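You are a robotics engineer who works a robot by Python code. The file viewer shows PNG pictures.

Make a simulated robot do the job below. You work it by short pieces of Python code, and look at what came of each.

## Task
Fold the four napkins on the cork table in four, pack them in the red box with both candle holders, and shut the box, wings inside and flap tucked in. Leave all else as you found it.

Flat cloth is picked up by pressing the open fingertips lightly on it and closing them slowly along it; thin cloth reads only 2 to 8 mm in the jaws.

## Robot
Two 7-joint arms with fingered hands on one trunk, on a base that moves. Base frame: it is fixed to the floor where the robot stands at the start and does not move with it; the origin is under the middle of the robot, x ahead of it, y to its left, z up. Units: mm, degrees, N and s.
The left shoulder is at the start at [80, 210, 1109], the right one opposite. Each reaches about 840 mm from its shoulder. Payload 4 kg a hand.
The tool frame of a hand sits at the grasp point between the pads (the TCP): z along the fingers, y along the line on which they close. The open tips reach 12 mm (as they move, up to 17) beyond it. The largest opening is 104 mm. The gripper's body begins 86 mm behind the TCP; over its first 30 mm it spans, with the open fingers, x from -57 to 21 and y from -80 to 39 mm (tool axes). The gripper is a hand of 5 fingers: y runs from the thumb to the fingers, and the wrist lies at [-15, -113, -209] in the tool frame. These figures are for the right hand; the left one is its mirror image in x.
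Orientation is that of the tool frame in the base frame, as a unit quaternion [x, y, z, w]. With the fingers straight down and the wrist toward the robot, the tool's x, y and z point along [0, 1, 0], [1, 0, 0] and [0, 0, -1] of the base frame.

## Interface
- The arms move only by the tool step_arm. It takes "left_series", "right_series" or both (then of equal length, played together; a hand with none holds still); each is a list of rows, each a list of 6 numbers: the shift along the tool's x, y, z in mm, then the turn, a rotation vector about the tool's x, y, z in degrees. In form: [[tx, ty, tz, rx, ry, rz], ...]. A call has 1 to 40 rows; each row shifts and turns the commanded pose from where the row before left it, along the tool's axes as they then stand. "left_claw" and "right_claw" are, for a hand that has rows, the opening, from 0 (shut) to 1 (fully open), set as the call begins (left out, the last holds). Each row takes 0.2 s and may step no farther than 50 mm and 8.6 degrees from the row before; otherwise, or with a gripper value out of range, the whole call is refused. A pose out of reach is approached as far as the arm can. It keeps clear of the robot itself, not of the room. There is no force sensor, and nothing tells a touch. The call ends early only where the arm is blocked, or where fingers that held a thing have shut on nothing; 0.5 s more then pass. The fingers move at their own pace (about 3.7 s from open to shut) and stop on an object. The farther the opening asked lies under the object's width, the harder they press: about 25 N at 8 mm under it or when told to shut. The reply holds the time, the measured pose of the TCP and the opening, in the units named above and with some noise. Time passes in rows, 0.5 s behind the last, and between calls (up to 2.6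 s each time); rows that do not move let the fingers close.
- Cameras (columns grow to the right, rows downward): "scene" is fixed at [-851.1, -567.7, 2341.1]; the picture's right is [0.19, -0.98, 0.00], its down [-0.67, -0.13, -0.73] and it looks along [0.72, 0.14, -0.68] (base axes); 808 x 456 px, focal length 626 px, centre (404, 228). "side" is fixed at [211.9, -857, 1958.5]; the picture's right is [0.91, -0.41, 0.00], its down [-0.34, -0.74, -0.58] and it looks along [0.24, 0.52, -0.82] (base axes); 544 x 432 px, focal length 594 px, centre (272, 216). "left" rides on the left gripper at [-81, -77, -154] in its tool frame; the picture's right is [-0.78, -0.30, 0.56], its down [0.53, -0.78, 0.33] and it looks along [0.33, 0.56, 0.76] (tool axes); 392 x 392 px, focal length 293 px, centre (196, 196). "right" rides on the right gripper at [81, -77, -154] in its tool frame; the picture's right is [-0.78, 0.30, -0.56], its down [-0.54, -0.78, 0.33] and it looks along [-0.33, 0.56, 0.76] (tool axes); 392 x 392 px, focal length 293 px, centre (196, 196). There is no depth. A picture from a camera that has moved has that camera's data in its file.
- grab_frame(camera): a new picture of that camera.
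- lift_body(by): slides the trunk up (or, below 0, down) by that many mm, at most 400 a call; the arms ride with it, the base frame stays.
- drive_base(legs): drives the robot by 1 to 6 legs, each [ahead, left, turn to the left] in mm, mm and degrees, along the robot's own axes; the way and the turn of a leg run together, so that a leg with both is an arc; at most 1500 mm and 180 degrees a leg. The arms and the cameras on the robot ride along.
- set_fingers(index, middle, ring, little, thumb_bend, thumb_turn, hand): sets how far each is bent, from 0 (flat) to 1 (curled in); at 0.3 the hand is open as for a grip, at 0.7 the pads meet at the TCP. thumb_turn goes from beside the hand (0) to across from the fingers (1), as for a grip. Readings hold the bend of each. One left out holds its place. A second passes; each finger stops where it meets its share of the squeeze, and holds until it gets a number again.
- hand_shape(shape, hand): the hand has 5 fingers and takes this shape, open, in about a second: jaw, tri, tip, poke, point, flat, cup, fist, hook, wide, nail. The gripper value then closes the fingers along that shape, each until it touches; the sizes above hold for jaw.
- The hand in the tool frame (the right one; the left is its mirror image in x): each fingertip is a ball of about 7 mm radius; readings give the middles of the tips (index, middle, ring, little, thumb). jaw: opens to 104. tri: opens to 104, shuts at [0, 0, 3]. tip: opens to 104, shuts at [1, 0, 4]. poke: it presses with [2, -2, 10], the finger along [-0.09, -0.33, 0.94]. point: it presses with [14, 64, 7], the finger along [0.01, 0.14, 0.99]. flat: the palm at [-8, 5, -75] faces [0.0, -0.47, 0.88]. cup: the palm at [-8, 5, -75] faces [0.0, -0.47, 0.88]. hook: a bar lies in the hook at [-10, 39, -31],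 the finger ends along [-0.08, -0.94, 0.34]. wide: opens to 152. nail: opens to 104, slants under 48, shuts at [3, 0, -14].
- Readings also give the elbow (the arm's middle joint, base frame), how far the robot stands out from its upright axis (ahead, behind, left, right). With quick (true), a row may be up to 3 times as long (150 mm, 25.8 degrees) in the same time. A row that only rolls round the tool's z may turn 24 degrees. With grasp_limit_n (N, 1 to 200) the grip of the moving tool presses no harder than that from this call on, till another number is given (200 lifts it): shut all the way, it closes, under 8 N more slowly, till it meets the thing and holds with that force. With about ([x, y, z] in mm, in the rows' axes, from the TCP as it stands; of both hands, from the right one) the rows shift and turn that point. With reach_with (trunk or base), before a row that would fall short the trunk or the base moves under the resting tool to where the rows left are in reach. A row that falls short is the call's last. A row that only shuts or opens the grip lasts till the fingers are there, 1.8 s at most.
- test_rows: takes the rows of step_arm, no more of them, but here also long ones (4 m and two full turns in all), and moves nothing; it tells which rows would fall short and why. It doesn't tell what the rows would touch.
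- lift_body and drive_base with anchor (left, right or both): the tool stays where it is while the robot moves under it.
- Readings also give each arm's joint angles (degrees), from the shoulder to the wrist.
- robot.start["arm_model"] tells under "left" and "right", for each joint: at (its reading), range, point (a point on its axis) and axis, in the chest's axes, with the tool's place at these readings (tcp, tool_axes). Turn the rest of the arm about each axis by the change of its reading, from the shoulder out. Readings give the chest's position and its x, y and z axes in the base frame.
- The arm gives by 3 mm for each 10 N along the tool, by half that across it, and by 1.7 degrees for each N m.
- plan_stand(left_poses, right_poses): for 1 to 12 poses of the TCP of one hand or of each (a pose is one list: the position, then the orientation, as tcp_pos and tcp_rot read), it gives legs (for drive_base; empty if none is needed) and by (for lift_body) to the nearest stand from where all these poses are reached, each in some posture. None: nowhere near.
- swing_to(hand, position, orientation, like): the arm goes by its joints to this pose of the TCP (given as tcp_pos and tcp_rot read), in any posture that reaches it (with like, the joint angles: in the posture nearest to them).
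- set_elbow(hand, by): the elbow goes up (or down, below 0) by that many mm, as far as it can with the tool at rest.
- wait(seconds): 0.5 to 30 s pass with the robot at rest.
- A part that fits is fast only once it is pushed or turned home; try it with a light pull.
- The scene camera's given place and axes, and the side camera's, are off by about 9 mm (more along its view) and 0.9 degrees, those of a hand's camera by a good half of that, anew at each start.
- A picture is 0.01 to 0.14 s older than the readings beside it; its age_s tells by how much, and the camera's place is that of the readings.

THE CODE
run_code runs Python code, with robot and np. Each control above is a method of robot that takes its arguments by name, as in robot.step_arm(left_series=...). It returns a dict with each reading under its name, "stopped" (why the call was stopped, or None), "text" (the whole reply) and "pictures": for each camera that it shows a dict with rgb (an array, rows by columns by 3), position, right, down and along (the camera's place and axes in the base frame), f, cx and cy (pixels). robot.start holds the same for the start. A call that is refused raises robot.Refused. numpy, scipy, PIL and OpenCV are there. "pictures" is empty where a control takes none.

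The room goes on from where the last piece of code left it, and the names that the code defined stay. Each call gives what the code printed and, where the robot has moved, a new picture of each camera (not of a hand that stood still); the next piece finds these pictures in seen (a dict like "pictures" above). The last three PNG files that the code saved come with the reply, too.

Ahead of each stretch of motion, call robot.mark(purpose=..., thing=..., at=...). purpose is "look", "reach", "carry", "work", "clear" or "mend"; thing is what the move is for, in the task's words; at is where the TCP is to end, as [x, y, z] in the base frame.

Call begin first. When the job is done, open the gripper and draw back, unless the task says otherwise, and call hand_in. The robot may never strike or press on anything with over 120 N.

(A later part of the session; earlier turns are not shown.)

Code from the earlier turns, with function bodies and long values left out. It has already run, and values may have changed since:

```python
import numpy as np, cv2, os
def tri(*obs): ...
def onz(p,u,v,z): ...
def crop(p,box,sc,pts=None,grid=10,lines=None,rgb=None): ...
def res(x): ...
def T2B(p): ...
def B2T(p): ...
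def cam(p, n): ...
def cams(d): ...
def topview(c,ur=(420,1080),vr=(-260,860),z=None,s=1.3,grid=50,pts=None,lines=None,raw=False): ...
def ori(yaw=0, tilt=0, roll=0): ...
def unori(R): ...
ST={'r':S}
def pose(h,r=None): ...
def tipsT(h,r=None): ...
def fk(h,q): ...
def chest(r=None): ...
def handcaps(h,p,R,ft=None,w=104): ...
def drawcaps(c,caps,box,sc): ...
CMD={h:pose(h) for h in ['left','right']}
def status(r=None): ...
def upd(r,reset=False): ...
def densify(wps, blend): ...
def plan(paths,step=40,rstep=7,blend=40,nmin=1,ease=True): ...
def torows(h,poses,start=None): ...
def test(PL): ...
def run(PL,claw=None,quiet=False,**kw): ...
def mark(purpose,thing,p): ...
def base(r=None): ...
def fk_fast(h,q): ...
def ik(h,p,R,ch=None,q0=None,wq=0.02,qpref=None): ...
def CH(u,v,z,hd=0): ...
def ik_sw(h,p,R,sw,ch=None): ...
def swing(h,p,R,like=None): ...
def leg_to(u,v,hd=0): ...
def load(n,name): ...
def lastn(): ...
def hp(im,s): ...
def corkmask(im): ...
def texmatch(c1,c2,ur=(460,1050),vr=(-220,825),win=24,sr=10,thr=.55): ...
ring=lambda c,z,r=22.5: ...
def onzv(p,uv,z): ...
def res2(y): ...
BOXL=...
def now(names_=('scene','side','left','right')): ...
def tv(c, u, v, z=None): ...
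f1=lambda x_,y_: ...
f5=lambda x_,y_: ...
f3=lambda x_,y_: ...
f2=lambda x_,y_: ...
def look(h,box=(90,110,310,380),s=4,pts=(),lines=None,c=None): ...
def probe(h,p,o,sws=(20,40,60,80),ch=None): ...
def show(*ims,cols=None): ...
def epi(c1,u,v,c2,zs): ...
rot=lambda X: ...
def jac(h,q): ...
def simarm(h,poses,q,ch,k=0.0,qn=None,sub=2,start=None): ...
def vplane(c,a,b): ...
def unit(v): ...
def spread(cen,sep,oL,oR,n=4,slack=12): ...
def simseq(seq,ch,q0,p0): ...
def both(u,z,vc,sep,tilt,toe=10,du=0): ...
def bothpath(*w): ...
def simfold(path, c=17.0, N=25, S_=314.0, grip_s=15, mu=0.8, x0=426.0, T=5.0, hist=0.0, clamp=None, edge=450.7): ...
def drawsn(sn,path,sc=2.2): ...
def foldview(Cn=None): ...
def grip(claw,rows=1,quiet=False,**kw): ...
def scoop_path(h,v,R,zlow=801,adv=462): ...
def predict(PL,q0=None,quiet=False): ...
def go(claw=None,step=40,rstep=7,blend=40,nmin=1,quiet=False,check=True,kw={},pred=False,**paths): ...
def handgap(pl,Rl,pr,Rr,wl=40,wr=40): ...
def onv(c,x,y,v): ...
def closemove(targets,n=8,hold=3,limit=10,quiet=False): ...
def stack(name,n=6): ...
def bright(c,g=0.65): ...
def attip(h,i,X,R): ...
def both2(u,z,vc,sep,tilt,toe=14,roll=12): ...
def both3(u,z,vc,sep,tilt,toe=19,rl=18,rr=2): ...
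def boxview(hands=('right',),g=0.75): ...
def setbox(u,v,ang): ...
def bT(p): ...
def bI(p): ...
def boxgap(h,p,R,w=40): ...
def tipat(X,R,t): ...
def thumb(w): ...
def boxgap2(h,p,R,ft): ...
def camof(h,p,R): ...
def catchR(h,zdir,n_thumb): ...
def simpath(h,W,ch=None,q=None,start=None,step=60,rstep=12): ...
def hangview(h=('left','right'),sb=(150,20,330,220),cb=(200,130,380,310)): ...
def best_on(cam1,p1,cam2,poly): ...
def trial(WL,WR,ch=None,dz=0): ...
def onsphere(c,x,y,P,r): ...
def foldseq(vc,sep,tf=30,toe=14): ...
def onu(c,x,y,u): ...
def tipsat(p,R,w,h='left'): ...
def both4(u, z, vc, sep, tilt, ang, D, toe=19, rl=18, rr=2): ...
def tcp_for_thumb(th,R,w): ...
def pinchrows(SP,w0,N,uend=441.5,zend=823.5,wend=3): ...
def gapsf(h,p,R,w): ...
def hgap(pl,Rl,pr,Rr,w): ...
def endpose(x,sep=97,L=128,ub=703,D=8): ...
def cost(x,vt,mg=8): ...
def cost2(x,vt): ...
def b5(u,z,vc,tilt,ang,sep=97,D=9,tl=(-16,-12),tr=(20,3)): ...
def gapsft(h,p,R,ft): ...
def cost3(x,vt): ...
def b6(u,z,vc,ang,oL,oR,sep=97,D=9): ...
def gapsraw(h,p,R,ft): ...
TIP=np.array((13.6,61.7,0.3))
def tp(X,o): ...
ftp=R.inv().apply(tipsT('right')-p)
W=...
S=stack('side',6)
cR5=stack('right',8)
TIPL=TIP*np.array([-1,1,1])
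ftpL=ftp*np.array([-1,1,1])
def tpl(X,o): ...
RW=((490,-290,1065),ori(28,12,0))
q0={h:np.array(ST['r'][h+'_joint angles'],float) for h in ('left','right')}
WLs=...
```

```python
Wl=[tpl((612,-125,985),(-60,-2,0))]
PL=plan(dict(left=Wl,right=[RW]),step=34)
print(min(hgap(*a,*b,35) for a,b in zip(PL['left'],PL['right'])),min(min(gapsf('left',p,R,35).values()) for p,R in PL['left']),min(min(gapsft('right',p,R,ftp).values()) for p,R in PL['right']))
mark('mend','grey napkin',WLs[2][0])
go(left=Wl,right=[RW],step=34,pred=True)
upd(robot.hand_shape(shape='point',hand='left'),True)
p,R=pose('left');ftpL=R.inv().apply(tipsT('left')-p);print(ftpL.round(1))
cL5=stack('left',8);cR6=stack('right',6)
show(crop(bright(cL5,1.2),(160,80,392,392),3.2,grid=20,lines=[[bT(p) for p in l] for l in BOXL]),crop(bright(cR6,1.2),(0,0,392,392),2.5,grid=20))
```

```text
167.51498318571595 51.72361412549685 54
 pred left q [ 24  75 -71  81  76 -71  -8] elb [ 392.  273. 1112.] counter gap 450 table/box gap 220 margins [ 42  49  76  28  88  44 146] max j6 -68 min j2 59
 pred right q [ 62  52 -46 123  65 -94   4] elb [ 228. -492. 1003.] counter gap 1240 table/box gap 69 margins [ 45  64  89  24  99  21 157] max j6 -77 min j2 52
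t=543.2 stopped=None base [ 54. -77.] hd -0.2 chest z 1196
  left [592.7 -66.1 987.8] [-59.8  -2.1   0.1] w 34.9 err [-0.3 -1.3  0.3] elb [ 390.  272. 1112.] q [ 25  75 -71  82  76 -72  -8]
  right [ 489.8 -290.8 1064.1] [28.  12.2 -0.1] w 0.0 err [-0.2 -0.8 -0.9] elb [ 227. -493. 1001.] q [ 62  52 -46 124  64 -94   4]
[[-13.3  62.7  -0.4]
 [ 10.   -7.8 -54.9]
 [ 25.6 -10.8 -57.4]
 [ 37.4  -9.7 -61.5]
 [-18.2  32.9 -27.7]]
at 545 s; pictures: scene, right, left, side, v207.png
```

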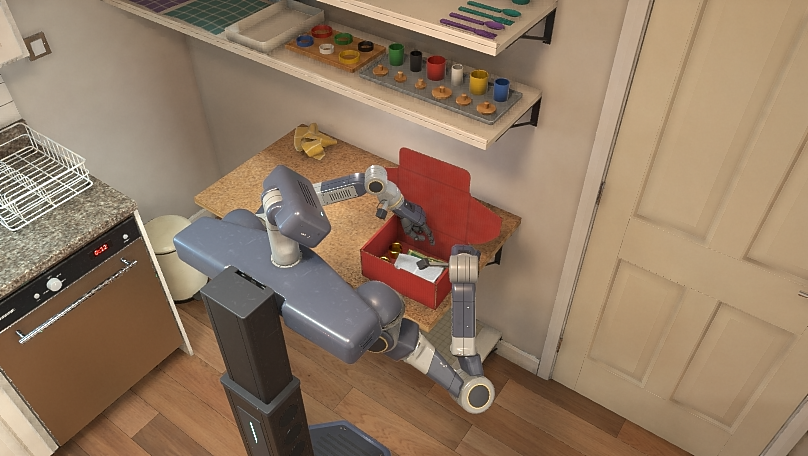

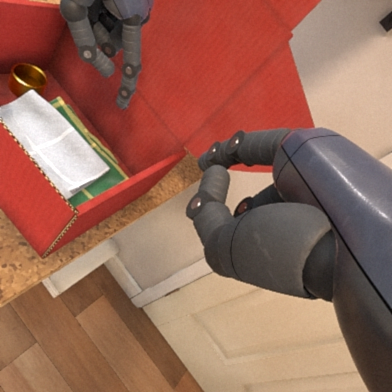

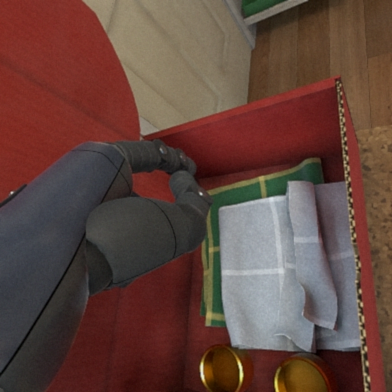

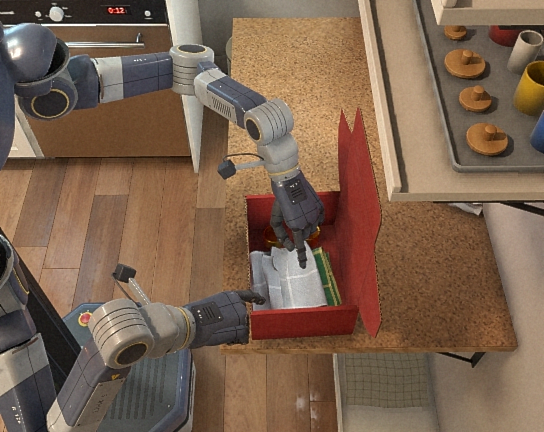

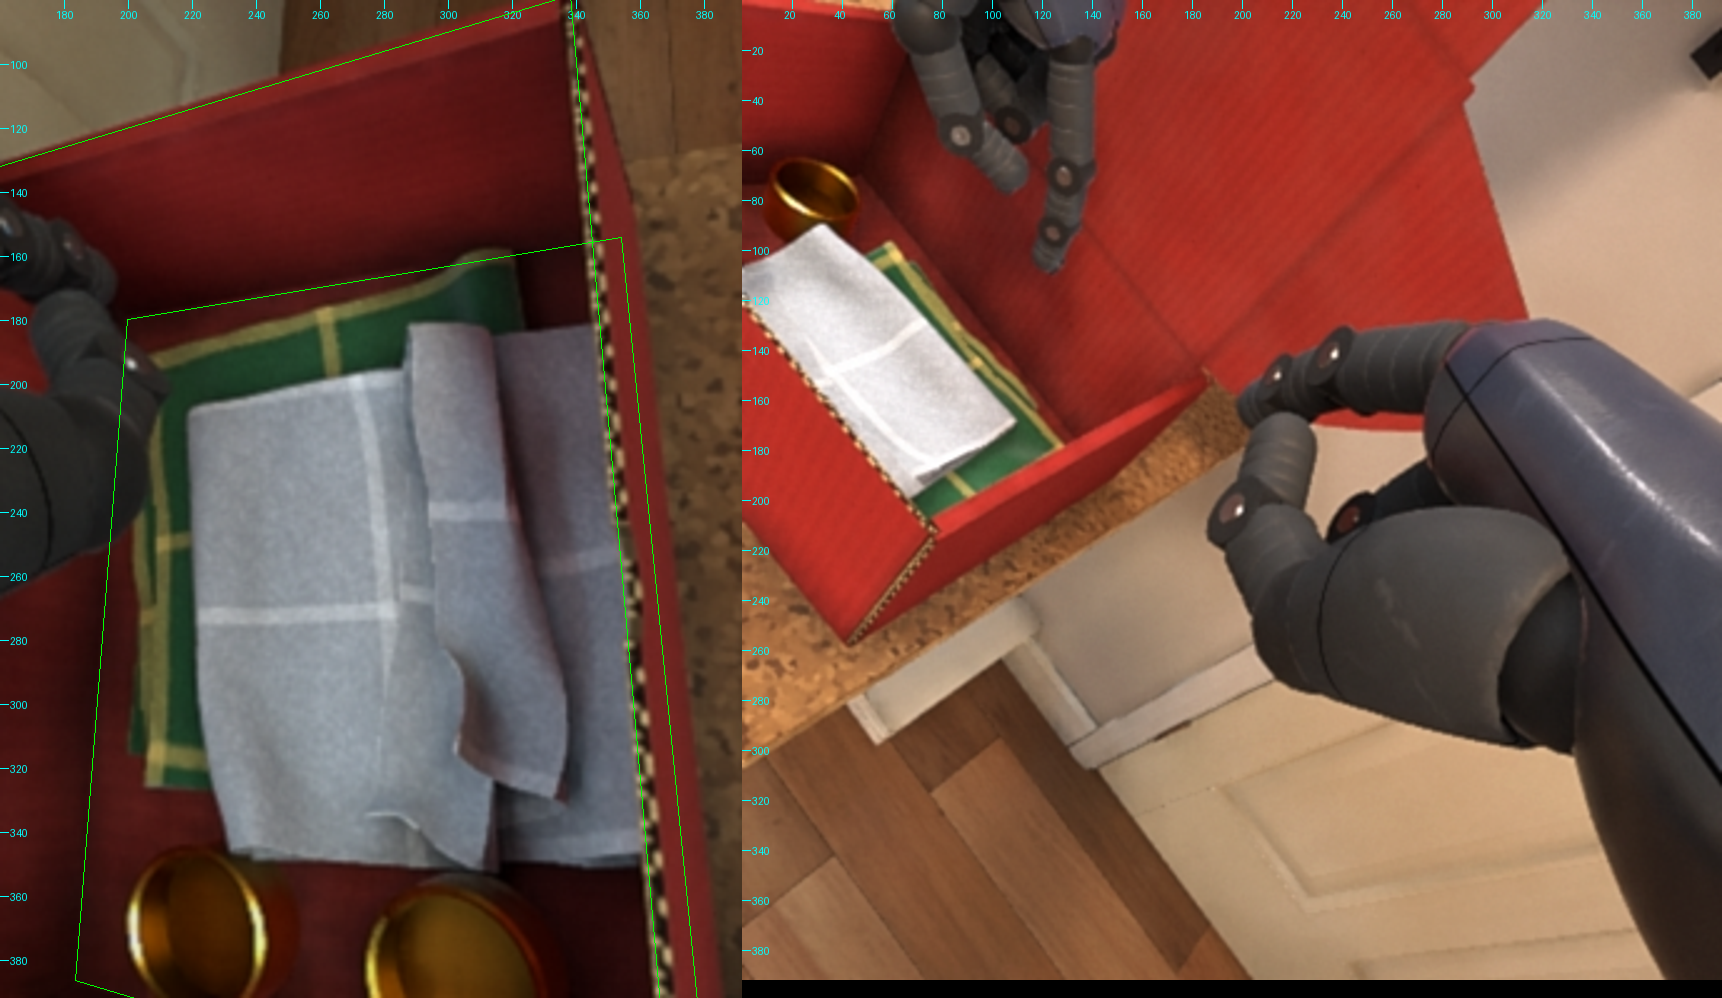

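```python
M={'flap R corner':((288,181),(82,327)),'fold R':((312,182),(46,333)),'lying edge@flap':((286,196),(82,315)),'cross R':((272,197),(99,305)),'junction':((281,271),(80,223)),'top flap stripe':((290,265),(71,228)),'2nd lip stripe':((294,240),(69,255)),'2nd fold stripe':((322,239),(33,252)),'2nd L corner':((303,313),(55,171)),'top L corner':((275,335),(80,160)),'green stripe':((262,178),(118,336)),'closed R':((219,209),(163,285))}
for k,(a,b) in M.items():
    X,e=tri((cL5,*a),(cR5,*b));print('%-15s'%k,X.round(1),e)
print(tri((cL5,288,181),(cR6,68,198)))
show(crop(bright(cL5,1.2),(255,165,335,290),9,grid=10),crop(bright(cR6,1.5),(40,150,115,215),12,grid=10))
```

```text
flap R corner   [ 579.  -162.5  855.2] [0.3, 0.3]
fold R          [ 555.7 -161.9  847.5] [0.5, 0.5]
lying edge@flap [ 588.8 -155.   828.2] [0.2, 0.2]
cross R         [ 598.1 -148.8  846.1] [0.7, 0.7]
junction        [591.9 -71.2 826. ] [0.7, 0.7]
top flap stripe [581.  -77.5 832.3] [0.3, 0.3]
2nd lip stripe  [ 576.5 -103.   837.1] [0.2, 0.2]
2nd fold stripe [ 545.3 -101.3  854.1] [0.2, 0.2]
2nd L corner    [560.7 -33.8 859.5] [0.1, 0.1]
top L corner    [592.1  -8.3 835.4] [1.3, 1.3]
green stripe    [ 617.9 -178.6  832.7] [0.5, 0.5]
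closed R        [ 670.1 -140.5  837.1] [0.3, 0.3]
(array([ 577.2, -163. ,  849.4]), [3.4, 3.4])
at 545 s; pictures: v208.png
```

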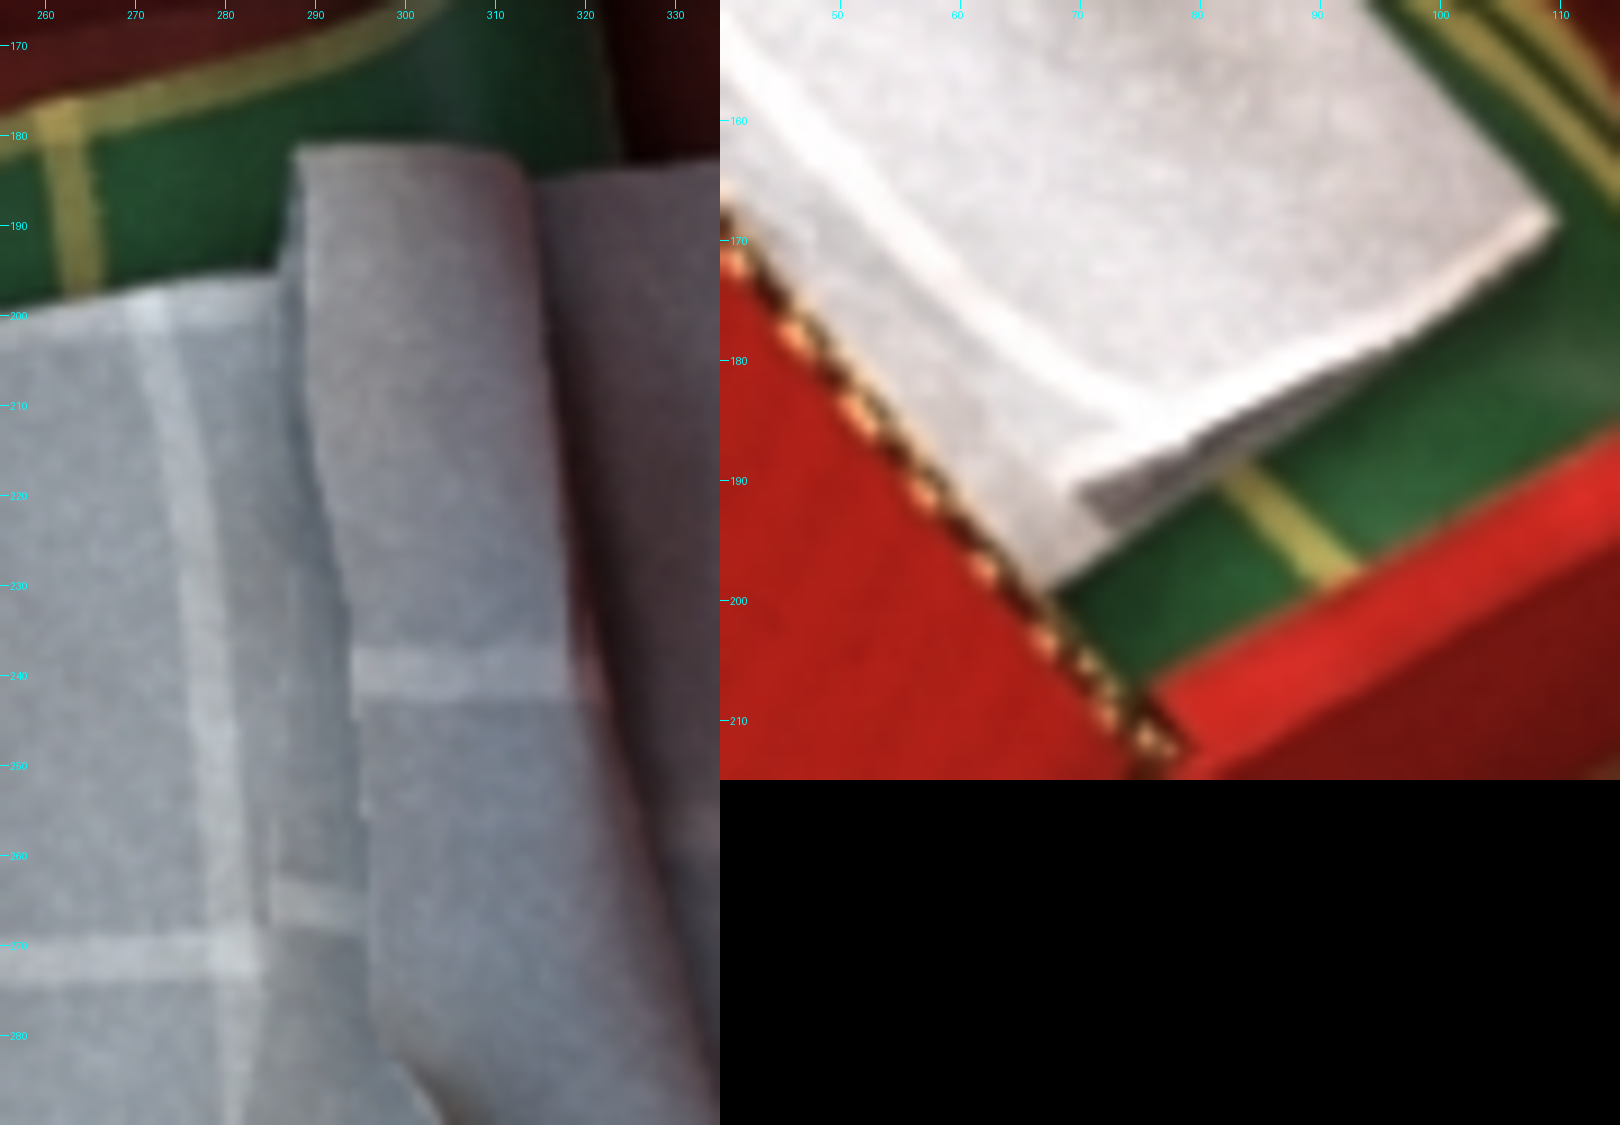

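```python
upd(robot.grab_frame(camera='left')) if False else None
TIPL=np.array([-13.5,62.1,0.0])
W=[tpl((606,-156,890),(-72,-7,2)),tpl((603,-157,841.5),(-76,-8,2)),tpl((580,-155,842),(-78,-8,0)),tpl((560,-149,847),(-80,-8,-3)),tpl((544,-138,849),(-82,-9,-5))]
for p,R in W: print(p.round(0),gapsft('left',p,R,ftpL))
mark('mend','grey napkin',W[-1][0])
go(left=W,step=[26,12,8,8,8],blend=4,pred=True)
cL6=stack('left',8);S=stack('side',6)
show(crop(bright(cL6,1.1),(90,80,300,340),4,grid=20,pts=[tipsT('left')[0]]),crop(bright(S,1),(245,232,350,315),9,grid=5))
```

```text
[600. -93. 898.] {'front': 60, 'left': 116, 'right': 30, 'back': 54, 'lid': 48, 'floor': 60}
[601. -94. 851.] {'front': 59, 'left': 95, 'right': 30, 'back': 45, 'lid': 49, 'floor': 12}
[580. -92. 851.] {'front': 42, 'left': 91, 'right': 33, 'back': 63, 'lid': 68, 'floor': 12}
[563. -86. 855.] {'front': 28, 'left': 87, 'right': 40, 'back': 78, 'lid': 77, 'floor': 17}
[550. -75. 858.] {'front': 15, 'left': 82, 'right': 51, 'back': 89, 'lid': 79, 'floor': 19}
 pred left q [ 19  64 -78  70  82 -71 -36] elb [ 385.  242. 1062.] counter gap 588 table/box gap 178 margins [ 84  50  69  62  82  44 136] max j6 -64 min j2 64
t=548.6 stopped=None base [ 54. -77.] hd -0.2 chest z 1196
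  left [550.2 -75.8 857.3] [-82.3  -8.7  -5.1] w 0.0 err [ 0.6 -0.5 -0.2] elb [ 382.  242. 1060.] q [ 20  64 -78  70  82 -72 -36]
  right [ 489.6 -291.2 1064.4] [28.  12.2 -0.1] w 0.0 err [ 0.1 -0.2 -0.1] elb [ 228. -494. 1001.] q [ 62  52 -45 124  65 -94   5]
at 549 s; pictures: scene, left, side, v209.png
```

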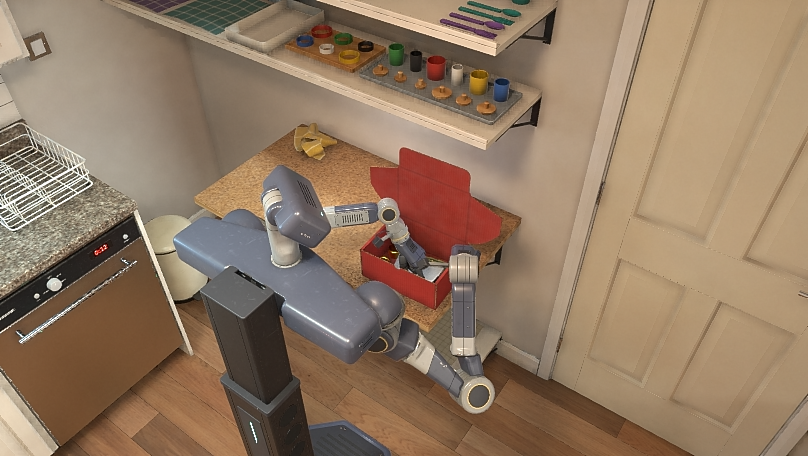

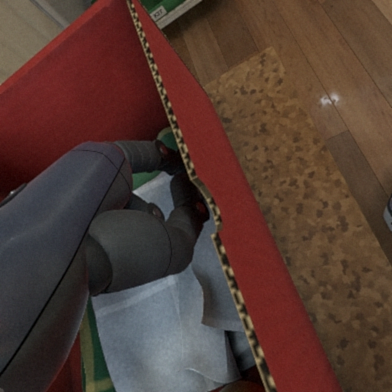

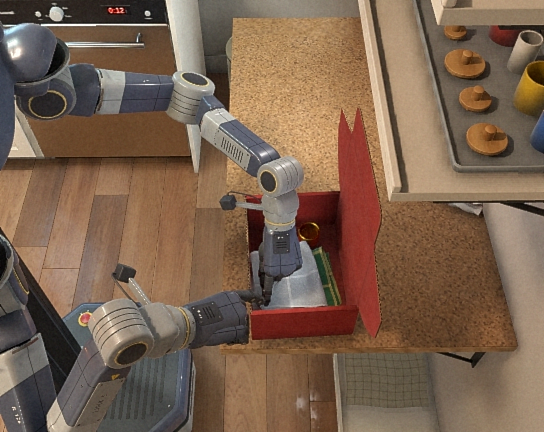

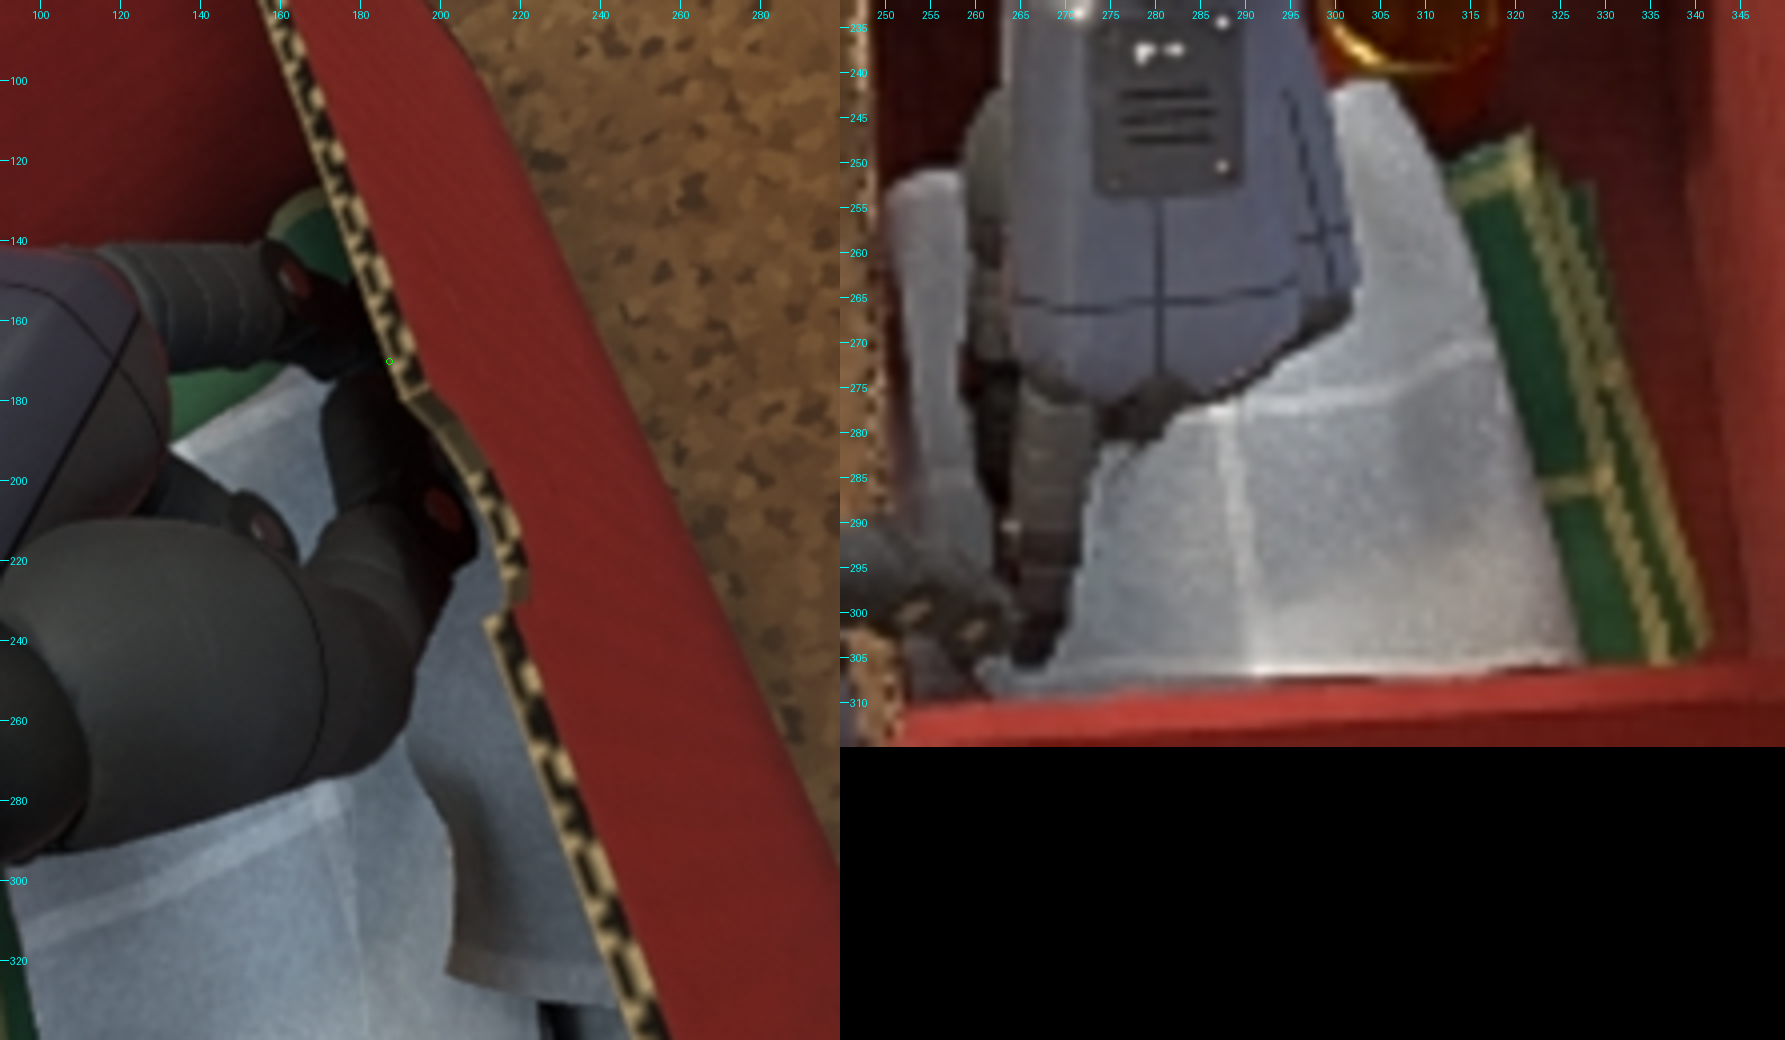

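```python
W=[tpl((551,-118,844),(-82,-10,-5)),tpl((552,-85,841),(-82,-12,-5)),tpl((549,-52,840),(-80,-15,-5)),tpl((541,-46,848),(-80,-15,-6)),tpl((556,-60,900),(-76,-10,-3)),tpl((612,-110,990),(-60,-2,0))]
for p,R in W: print(p.round(0),gapsft('left',p,R,ftpL))
mark('mend','grey napkin',W[3][0])
go(left=W,step=[9,10,10,8,18,28],blend=5,pred=True)
cL6=stack('left',8);S=stack('side',6)
show(crop(bright(cL6,1.1),(180,130,392,392),4,grid=20),crop(bright(S,1),(245,232,350,315),9,grid=5))
```

```text
[557. -55. 854.] {'front': 23, 'left': 67, 'right': 71, 'back': 81, 'lid': 70, 'floor': 14}
[558. -23. 853.] {'front': 25, 'left': 45, 'right': 104, 'back': 78, 'lid': 66, 'floor': 11}
[553.  10. 855.] {'front': 23, 'left': 16, 'right': 137, 'back': 80, 'lid': 70, 'floor': 10}
[545.  16. 863.] {'front': 16, 'left': 10, 'right': 143, 'back': 86, 'lid': 74, 'floor': 18}
[555.   3. 910.] {'front': 27, 'left': 37, 'right': 129, 'back': 88, 'lid': 83, 'floor': 70}
[593. -50. 992.] {'front': 102, 'left': 128, 'right': 91, 'back': 104, 'lid': 51, 'floor': 160}
 pred left q [ 27  75 -70  83  77 -73  -9] elb [ 386.  282. 1110.] counter gap 544 table/box gap 178 margins [ 75  49  67  64  82  36 132] max j6 -72 min j2 64
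t=553.1 stopped=None base [ 54. -77.] hd -0.2 chest z 1196
  left [593.1 -49.4 992.1] [-60.3  -2.   -0.4] w 0.0 err [ 0.4  0.1 -0.1] elb [ 384.  281. 1110.] q [ 27  75 -70  83  78 -73 -10]
  right [ 489.5 -291.1 1064.5] [28.  12.2 -0.1] w 0.0 err [0. 0. 0.] elb [ 228. -494. 1001.] q [ 62  52 -45 124  65 -94   5]
at 553 s; pictures: scene, left, side, v210.png
```

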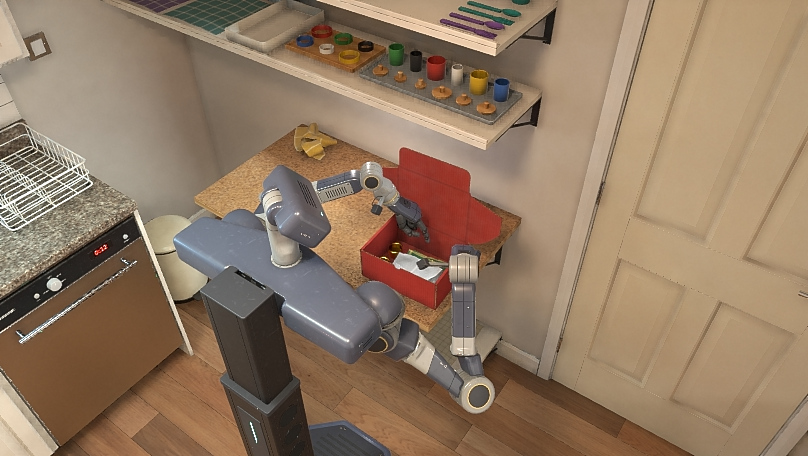

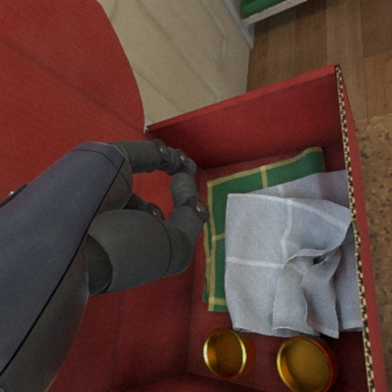

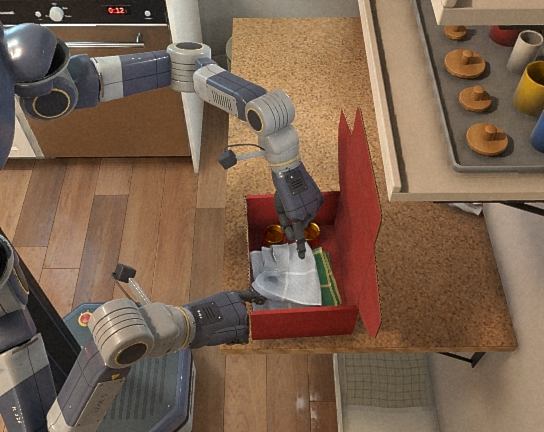

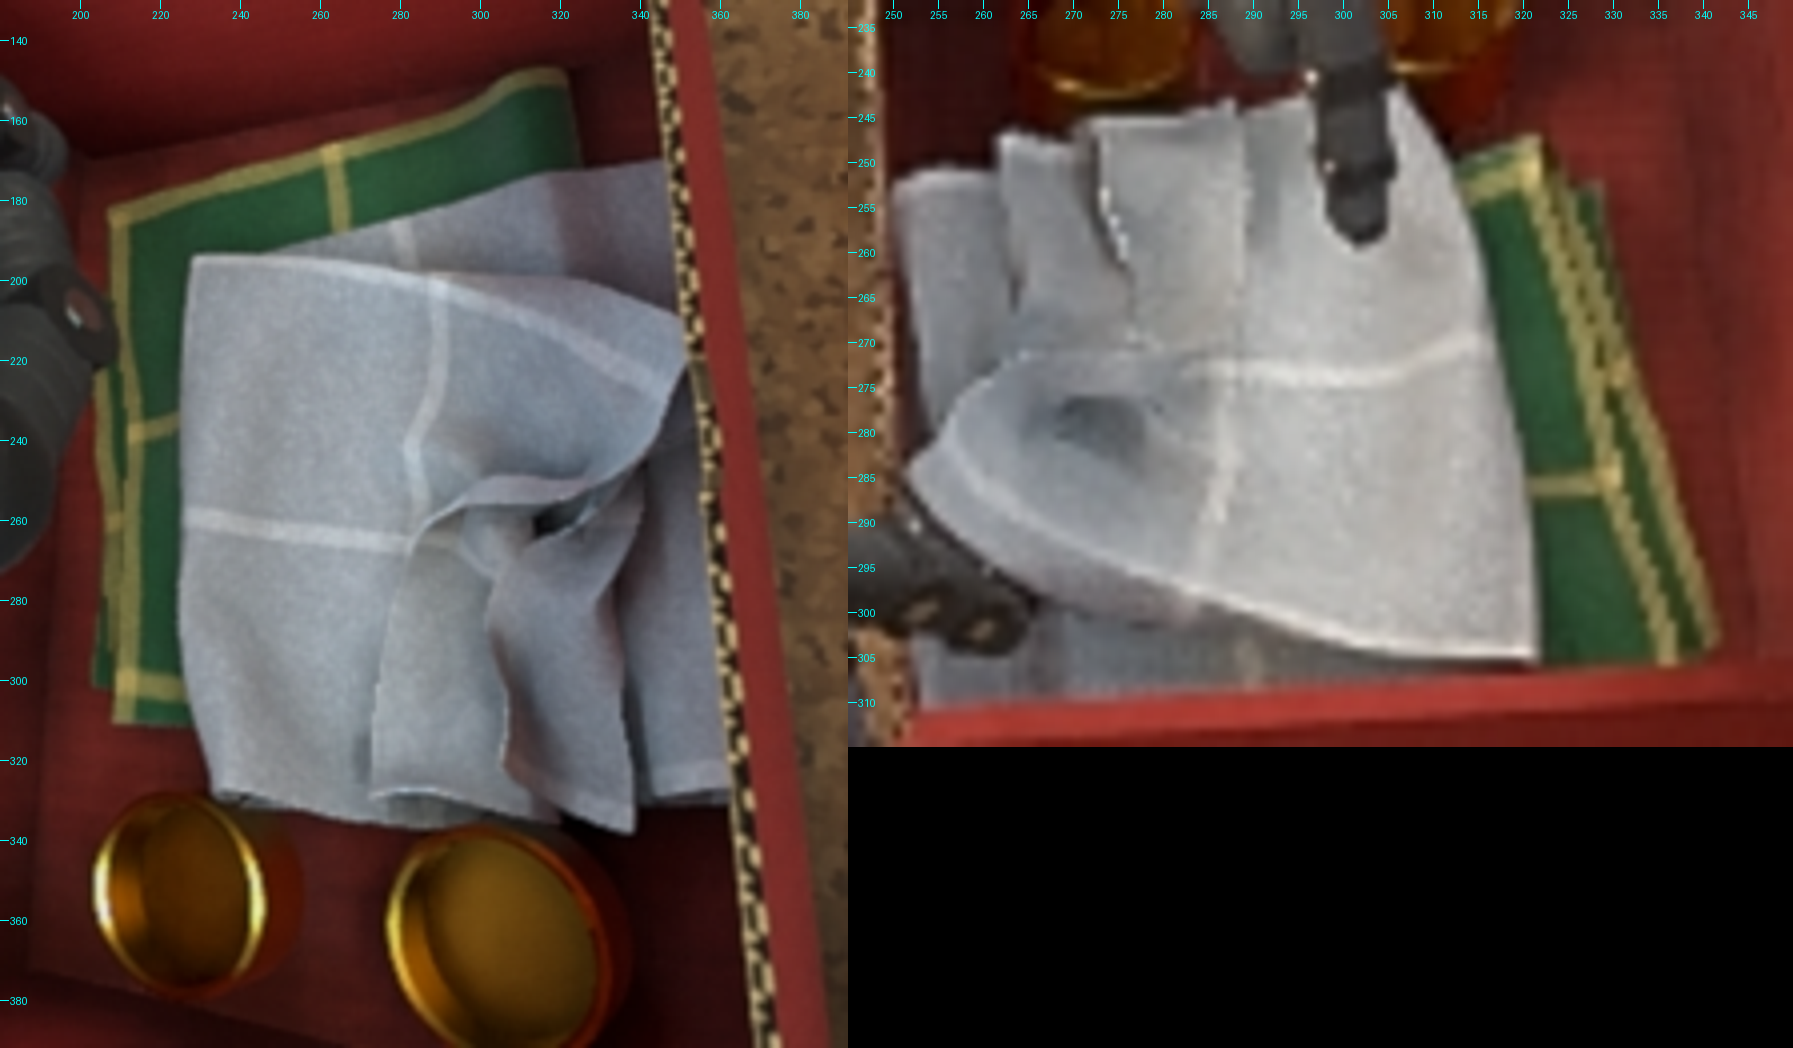

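```python
cL6=stack('left',12);S=stack('side',10);cR6=stack('right',8);C=stack('scene',8)
show(crop(bright(cL6,1.3),(255,185,365,345),7,grid=10),crop(bright(S,1.6),(247,238,307,312),15,grid=5))
show(crop(bright(cR6,1.6),(0,85,120,205),8,grid=10),crop(bright(C,1.8),(388,245,448,290),16,grid=5))
```

```text
at 553 s; pictures: v211.png, v212.png
```

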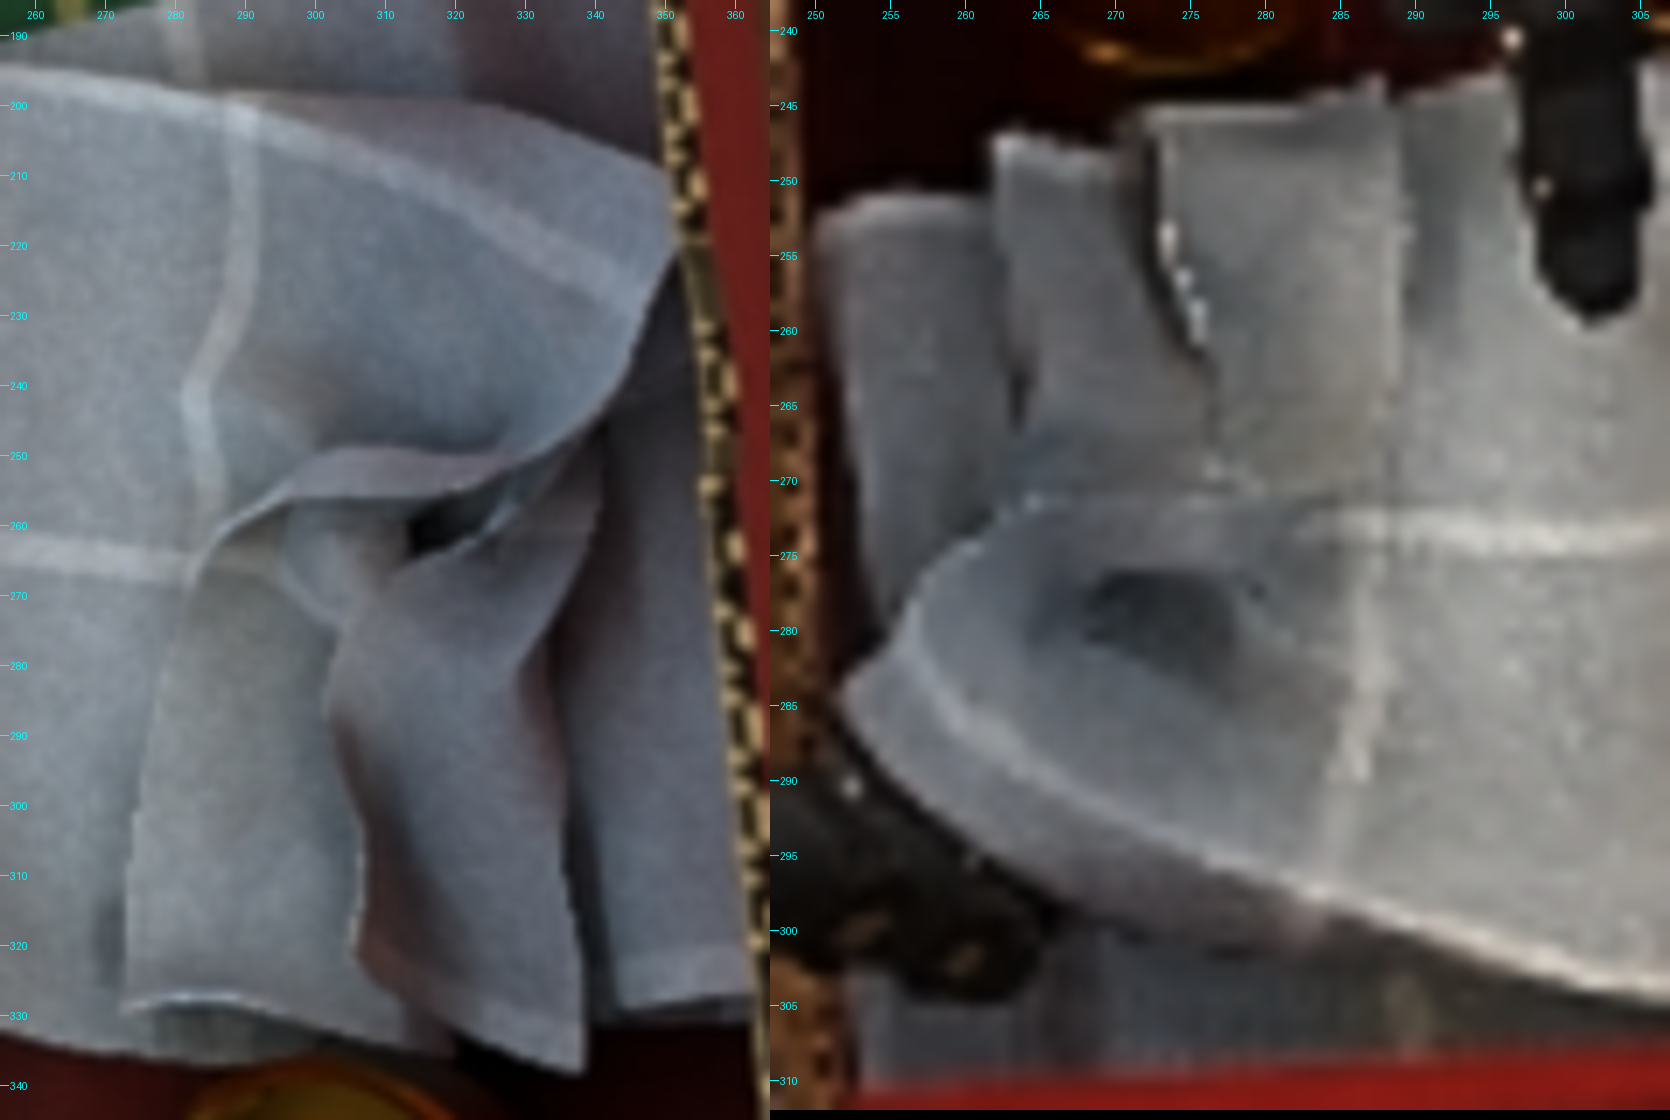

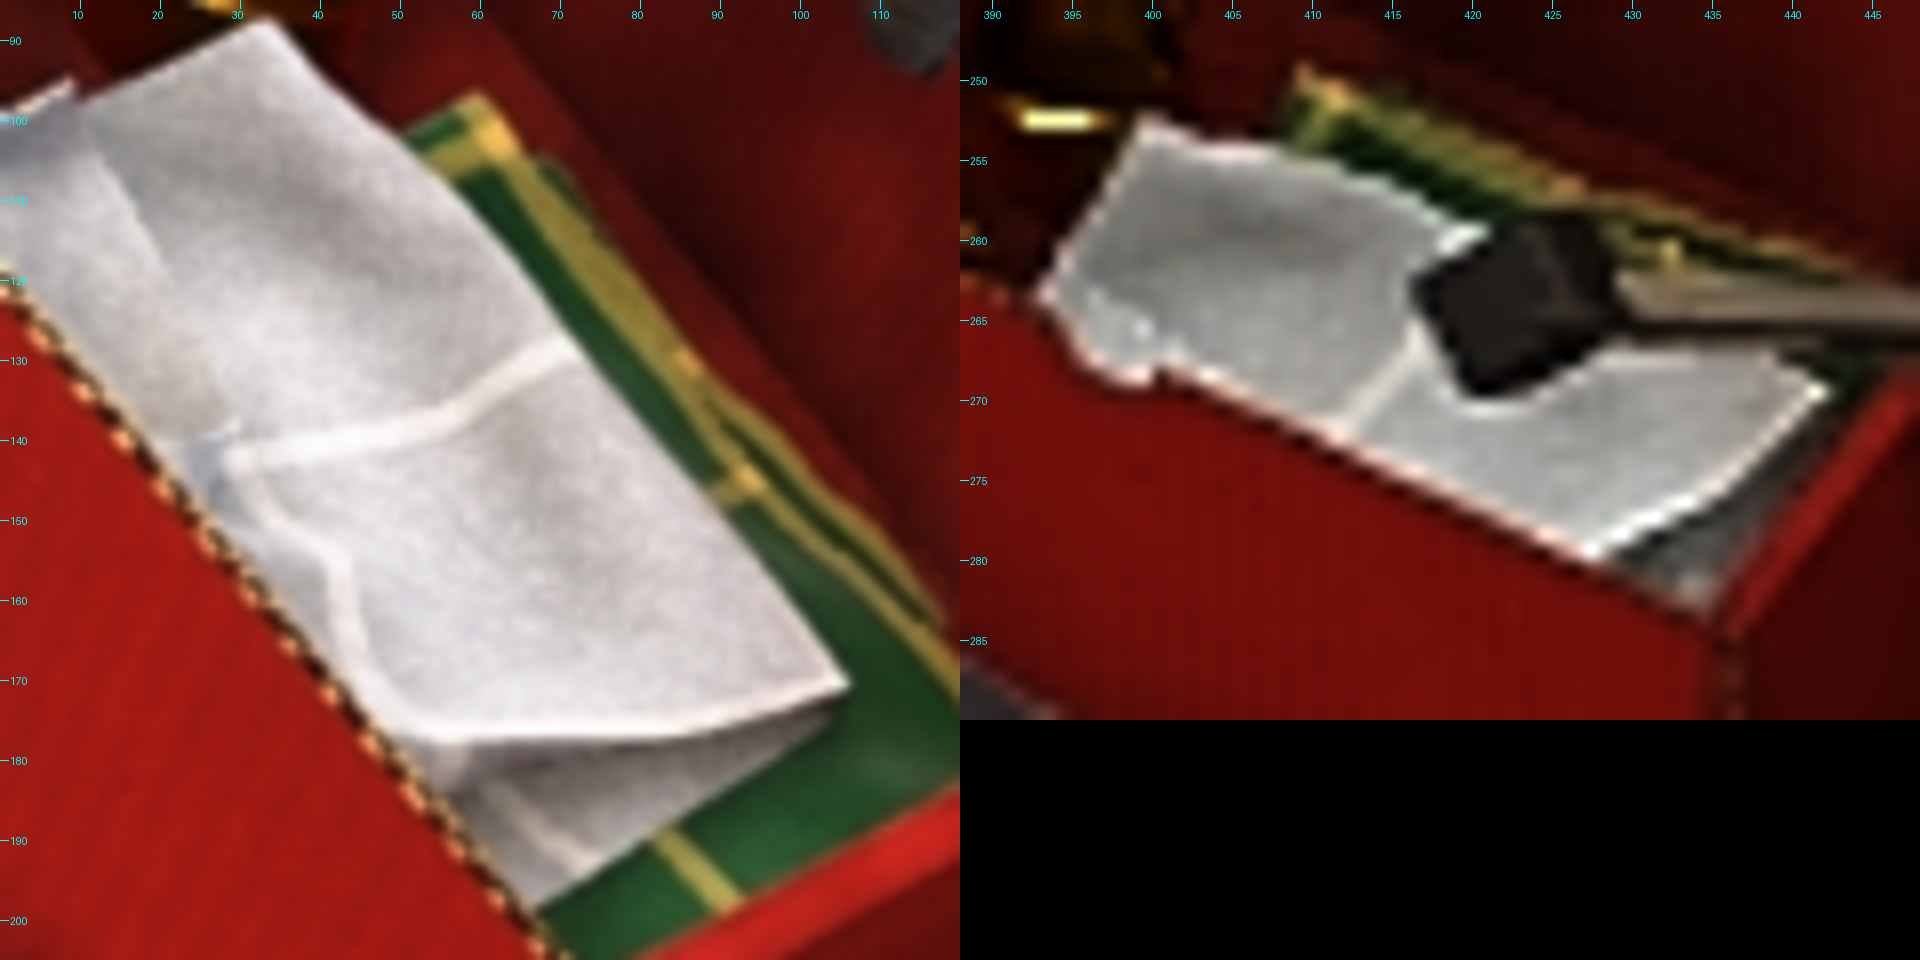

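```python
print('top L corner',tri((cL6,272,329),(S,287.5,243.3),(cR6,9,95)))
print('lip at ridge',tri((cL6,286,261),(cR6,29.5,137.5)),tri((cL6,286,261),(S,287,270.5)))
for p in [(274,310),(277,290),(281,272)]: print('lip',p,best_on(cL6,p,cR6,[(9,95),(13,108),(21,122),(29.5,137.5)])[0],best_on(cL6,p,S,[(287.5,243.3),(289,252),(288.5,265),(287,271)])[0])
print('corner R front',tri((cL6,352,218),(S,251.7,284.5)))
print('ridge',tri((cL6,320,254),(S,268,271)),tri((cL6,340,243),(S,259,275)))
print('cross R',tri((cL6,289,201),(S,283.5,297.5),(cR6,54,176)))
print('cross mid',tri((cL6,283,241),(S,287,283),(cR6,42,156)))
print('2nd corner',tri((cL6,305,321),(S,272.5,246)),'2nd fold L',tri((cL6,338,338),(S,262,247)))
print('closed L',tri((cL6,234,328),(cR6,33,88)),'closed R',tri((cL6,228,194),(cR6,106,171)))
```

```text
top L corner (array([592.7,   1.6, 851.9]), [0.3, 0.2, 0.1])
lip at ridge (array([582.2, -64.2, 846.9]), [0.3, 0.3]) (array([586.8, -63.3, 843. ]), [3.7, 3.7])
lip (274, 310) (array([598.7, -14.8, 829.6]), [0.0, 0.0]) (array([595.9, -15.2, 837.5]), [0.1, 0.1])
lip (277, 290) (array([596.5, -35.2, 828.8]), [0.0, 0.0]) (array([594.6, -35.1, 834.4]), [0.1, 0.1])
lip (281, 272) (array([591. , -53.8, 833.9]), [0.0, 0.0]) (array([591.3, -53.9, 832.9]), [0.0, 0.0])
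corner R front (array([ 517.1, -103.9,  861.3]), [1.8, 1.8])
ridge (array([548.4, -70.7, 857.2]), [1.2, 1.2]) (array([530.1, -81.1, 859.5]), [0.4, 0.4])
cross R (array([ 580. , -127.2,  846. ]), [1.2, 1.1, 1.9])
cross mid (array([589.8, -87.1, 833.2]), [0.1, 0.6, 0.6])
2nd corner (array([559.6, -10.8, 861.5]), [0.2, 0.2]) 2nd fold L (array([536.6,   0.3, 839.9]), [0.2, 0.2])
closed L (array([630.3,   7. , 854.9]), [0.7, 0.7]) closed R (array([ 658.4, -144.2,  840.4]), [0.5, 0.5])
at 553 s; pictures: none, as the robot has not moved
```

```python
WR=[tp((600,-30,985),(62,0,-4)),tp((614,-8,890),(74,-6,-9)),tp((611,-7,836),(76,-8,-10)),tp((580,-7,836.5),(80,-7,-2)),tp((552,-8,839),(85,-5,6)),tp((533,-10,843),(88,-4,10)),tp((534,-10,868),(88,-3,10))]
for p,R in WR: print(p.round(0),gapsft('right',p,R,ftp))
LW=((520,210,1060),ori(-30,12,0))
q0={h:np.array(ST['r'][h+'_joint angles'],float) for h in ('left','right')}
PL=plan(dict(left=[LW],right=WR[:1]),step=34);print(min(hgap(*a,*b,35) for a,b in zip(PL['left'],PL['right'])))
simseq([('swap',dict(left=[LW],right=WR[:1])),('stroke',dict(right=WR[1:]))],chest(),q0,dict(CMD));
```

```text
[583. -91. 986.] {'front': 91, 'left': 95, 'right': 119, 'back': 110, 'lid': 69, 'floor': 155}
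[609. -70. 899.] {'front': 62, 'left': 63, 'right': 88, 'back': 55, 'lid': 46, 'floor': 60}
[608. -69. 847.] {'front': 49, 'left': 62, 'right': 72, 'back': 45, 'lid': 49, 'floor': 6}
[582. -70. 845.] {'front': 41, 'left': 60, 'right': 64, 'back': 62, 'lid': 67, 'floor': 7}
[561. -70. 843.] {'front': 28, 'left': 60, 'right': 54, 'back': 76, 'lid': 70, 'floor': 9}
[545. -72. 845.] {'front': 13, 'left': 61, 'right': 51, 'back': 88, 'lid': 66, 'floor': 13}
[546. -72. 869.] {'front': 14, 'left': 61, 'right': 65, 'back': 87, 'lid': 66, 'floor': 38}
181.2511225750845
swap     left  q [ 78  65 -59 111  81 -78  -8] elb [ 177  402 1059] minz 1059 maxv 402 marg [ 29  50  77  36  83  37 164] j6max -73 j2min 65
swap     right q [ 23  64 -59  88  63 -79 -13] elb [ 371 -403 1053] minz 1002 maxv -403 marg [ 47  60  88  24 100  22 159] j6max -79 j2min 52
stroke   right q [ 16  58 -62  65  81 -82 -48] elb [ 369 -369 1028] minz 1023 maxv -366 marg [ 85  61  79  62  83  33 123] j6max -68 j2min 56
at 553 s; pictures: none, as the robot has not moved
```

```python
mark('mend','grey napkin',WR[-2][0])
go(left=[LW],right=WR[:1],step=36,quiet=True)
go(right=WR[1:]+[tp((560,-20,930),(76,-2,4)),tp((625,-55,985),(58,2,-4))],step=[26,12,8,8,8,10,22,28],blend=4,pred=True)
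S=stack('side',6);cR5=stack('right',8)
show(crop(bright(S,1),(245,232,350,315),9,grid=5),crop(bright(cR5,1.5),(0,80,215,392),3.2,grid=20,lines=[[bT(p) for p in l] for l in BOXL]))
```

```text
pred right q [ 27  63 -60  86  64 -76 -14] elb [ 362. -417. 1054.] counter gap 1183 table/box gap 46 margins [ 80  61  79  61  83  33 123] max j6 -66 min j2 56
t=561.9 stopped=None base [ 54. -77.] hd -0.2 chest z 1196
  left [ 521.9  210.4 1058.9] [-30.1  12.   -0.3] w 0.0 err [ 1.9  0.4 -1.1] elb [ 176.  400. 1057.] q [ 78  64 -58 111  81 -78  -8]
  right [ 604.6 -113.8  984.4] [57.8  2.  -4. ] w 0.0 err [0.7 0.7 0.3] elb [ 363. -417. 1051.] q [ 26  63 -59  87  63 -77 -14]
at 562 s; pictures: scene, right, left, side, v213.png
```

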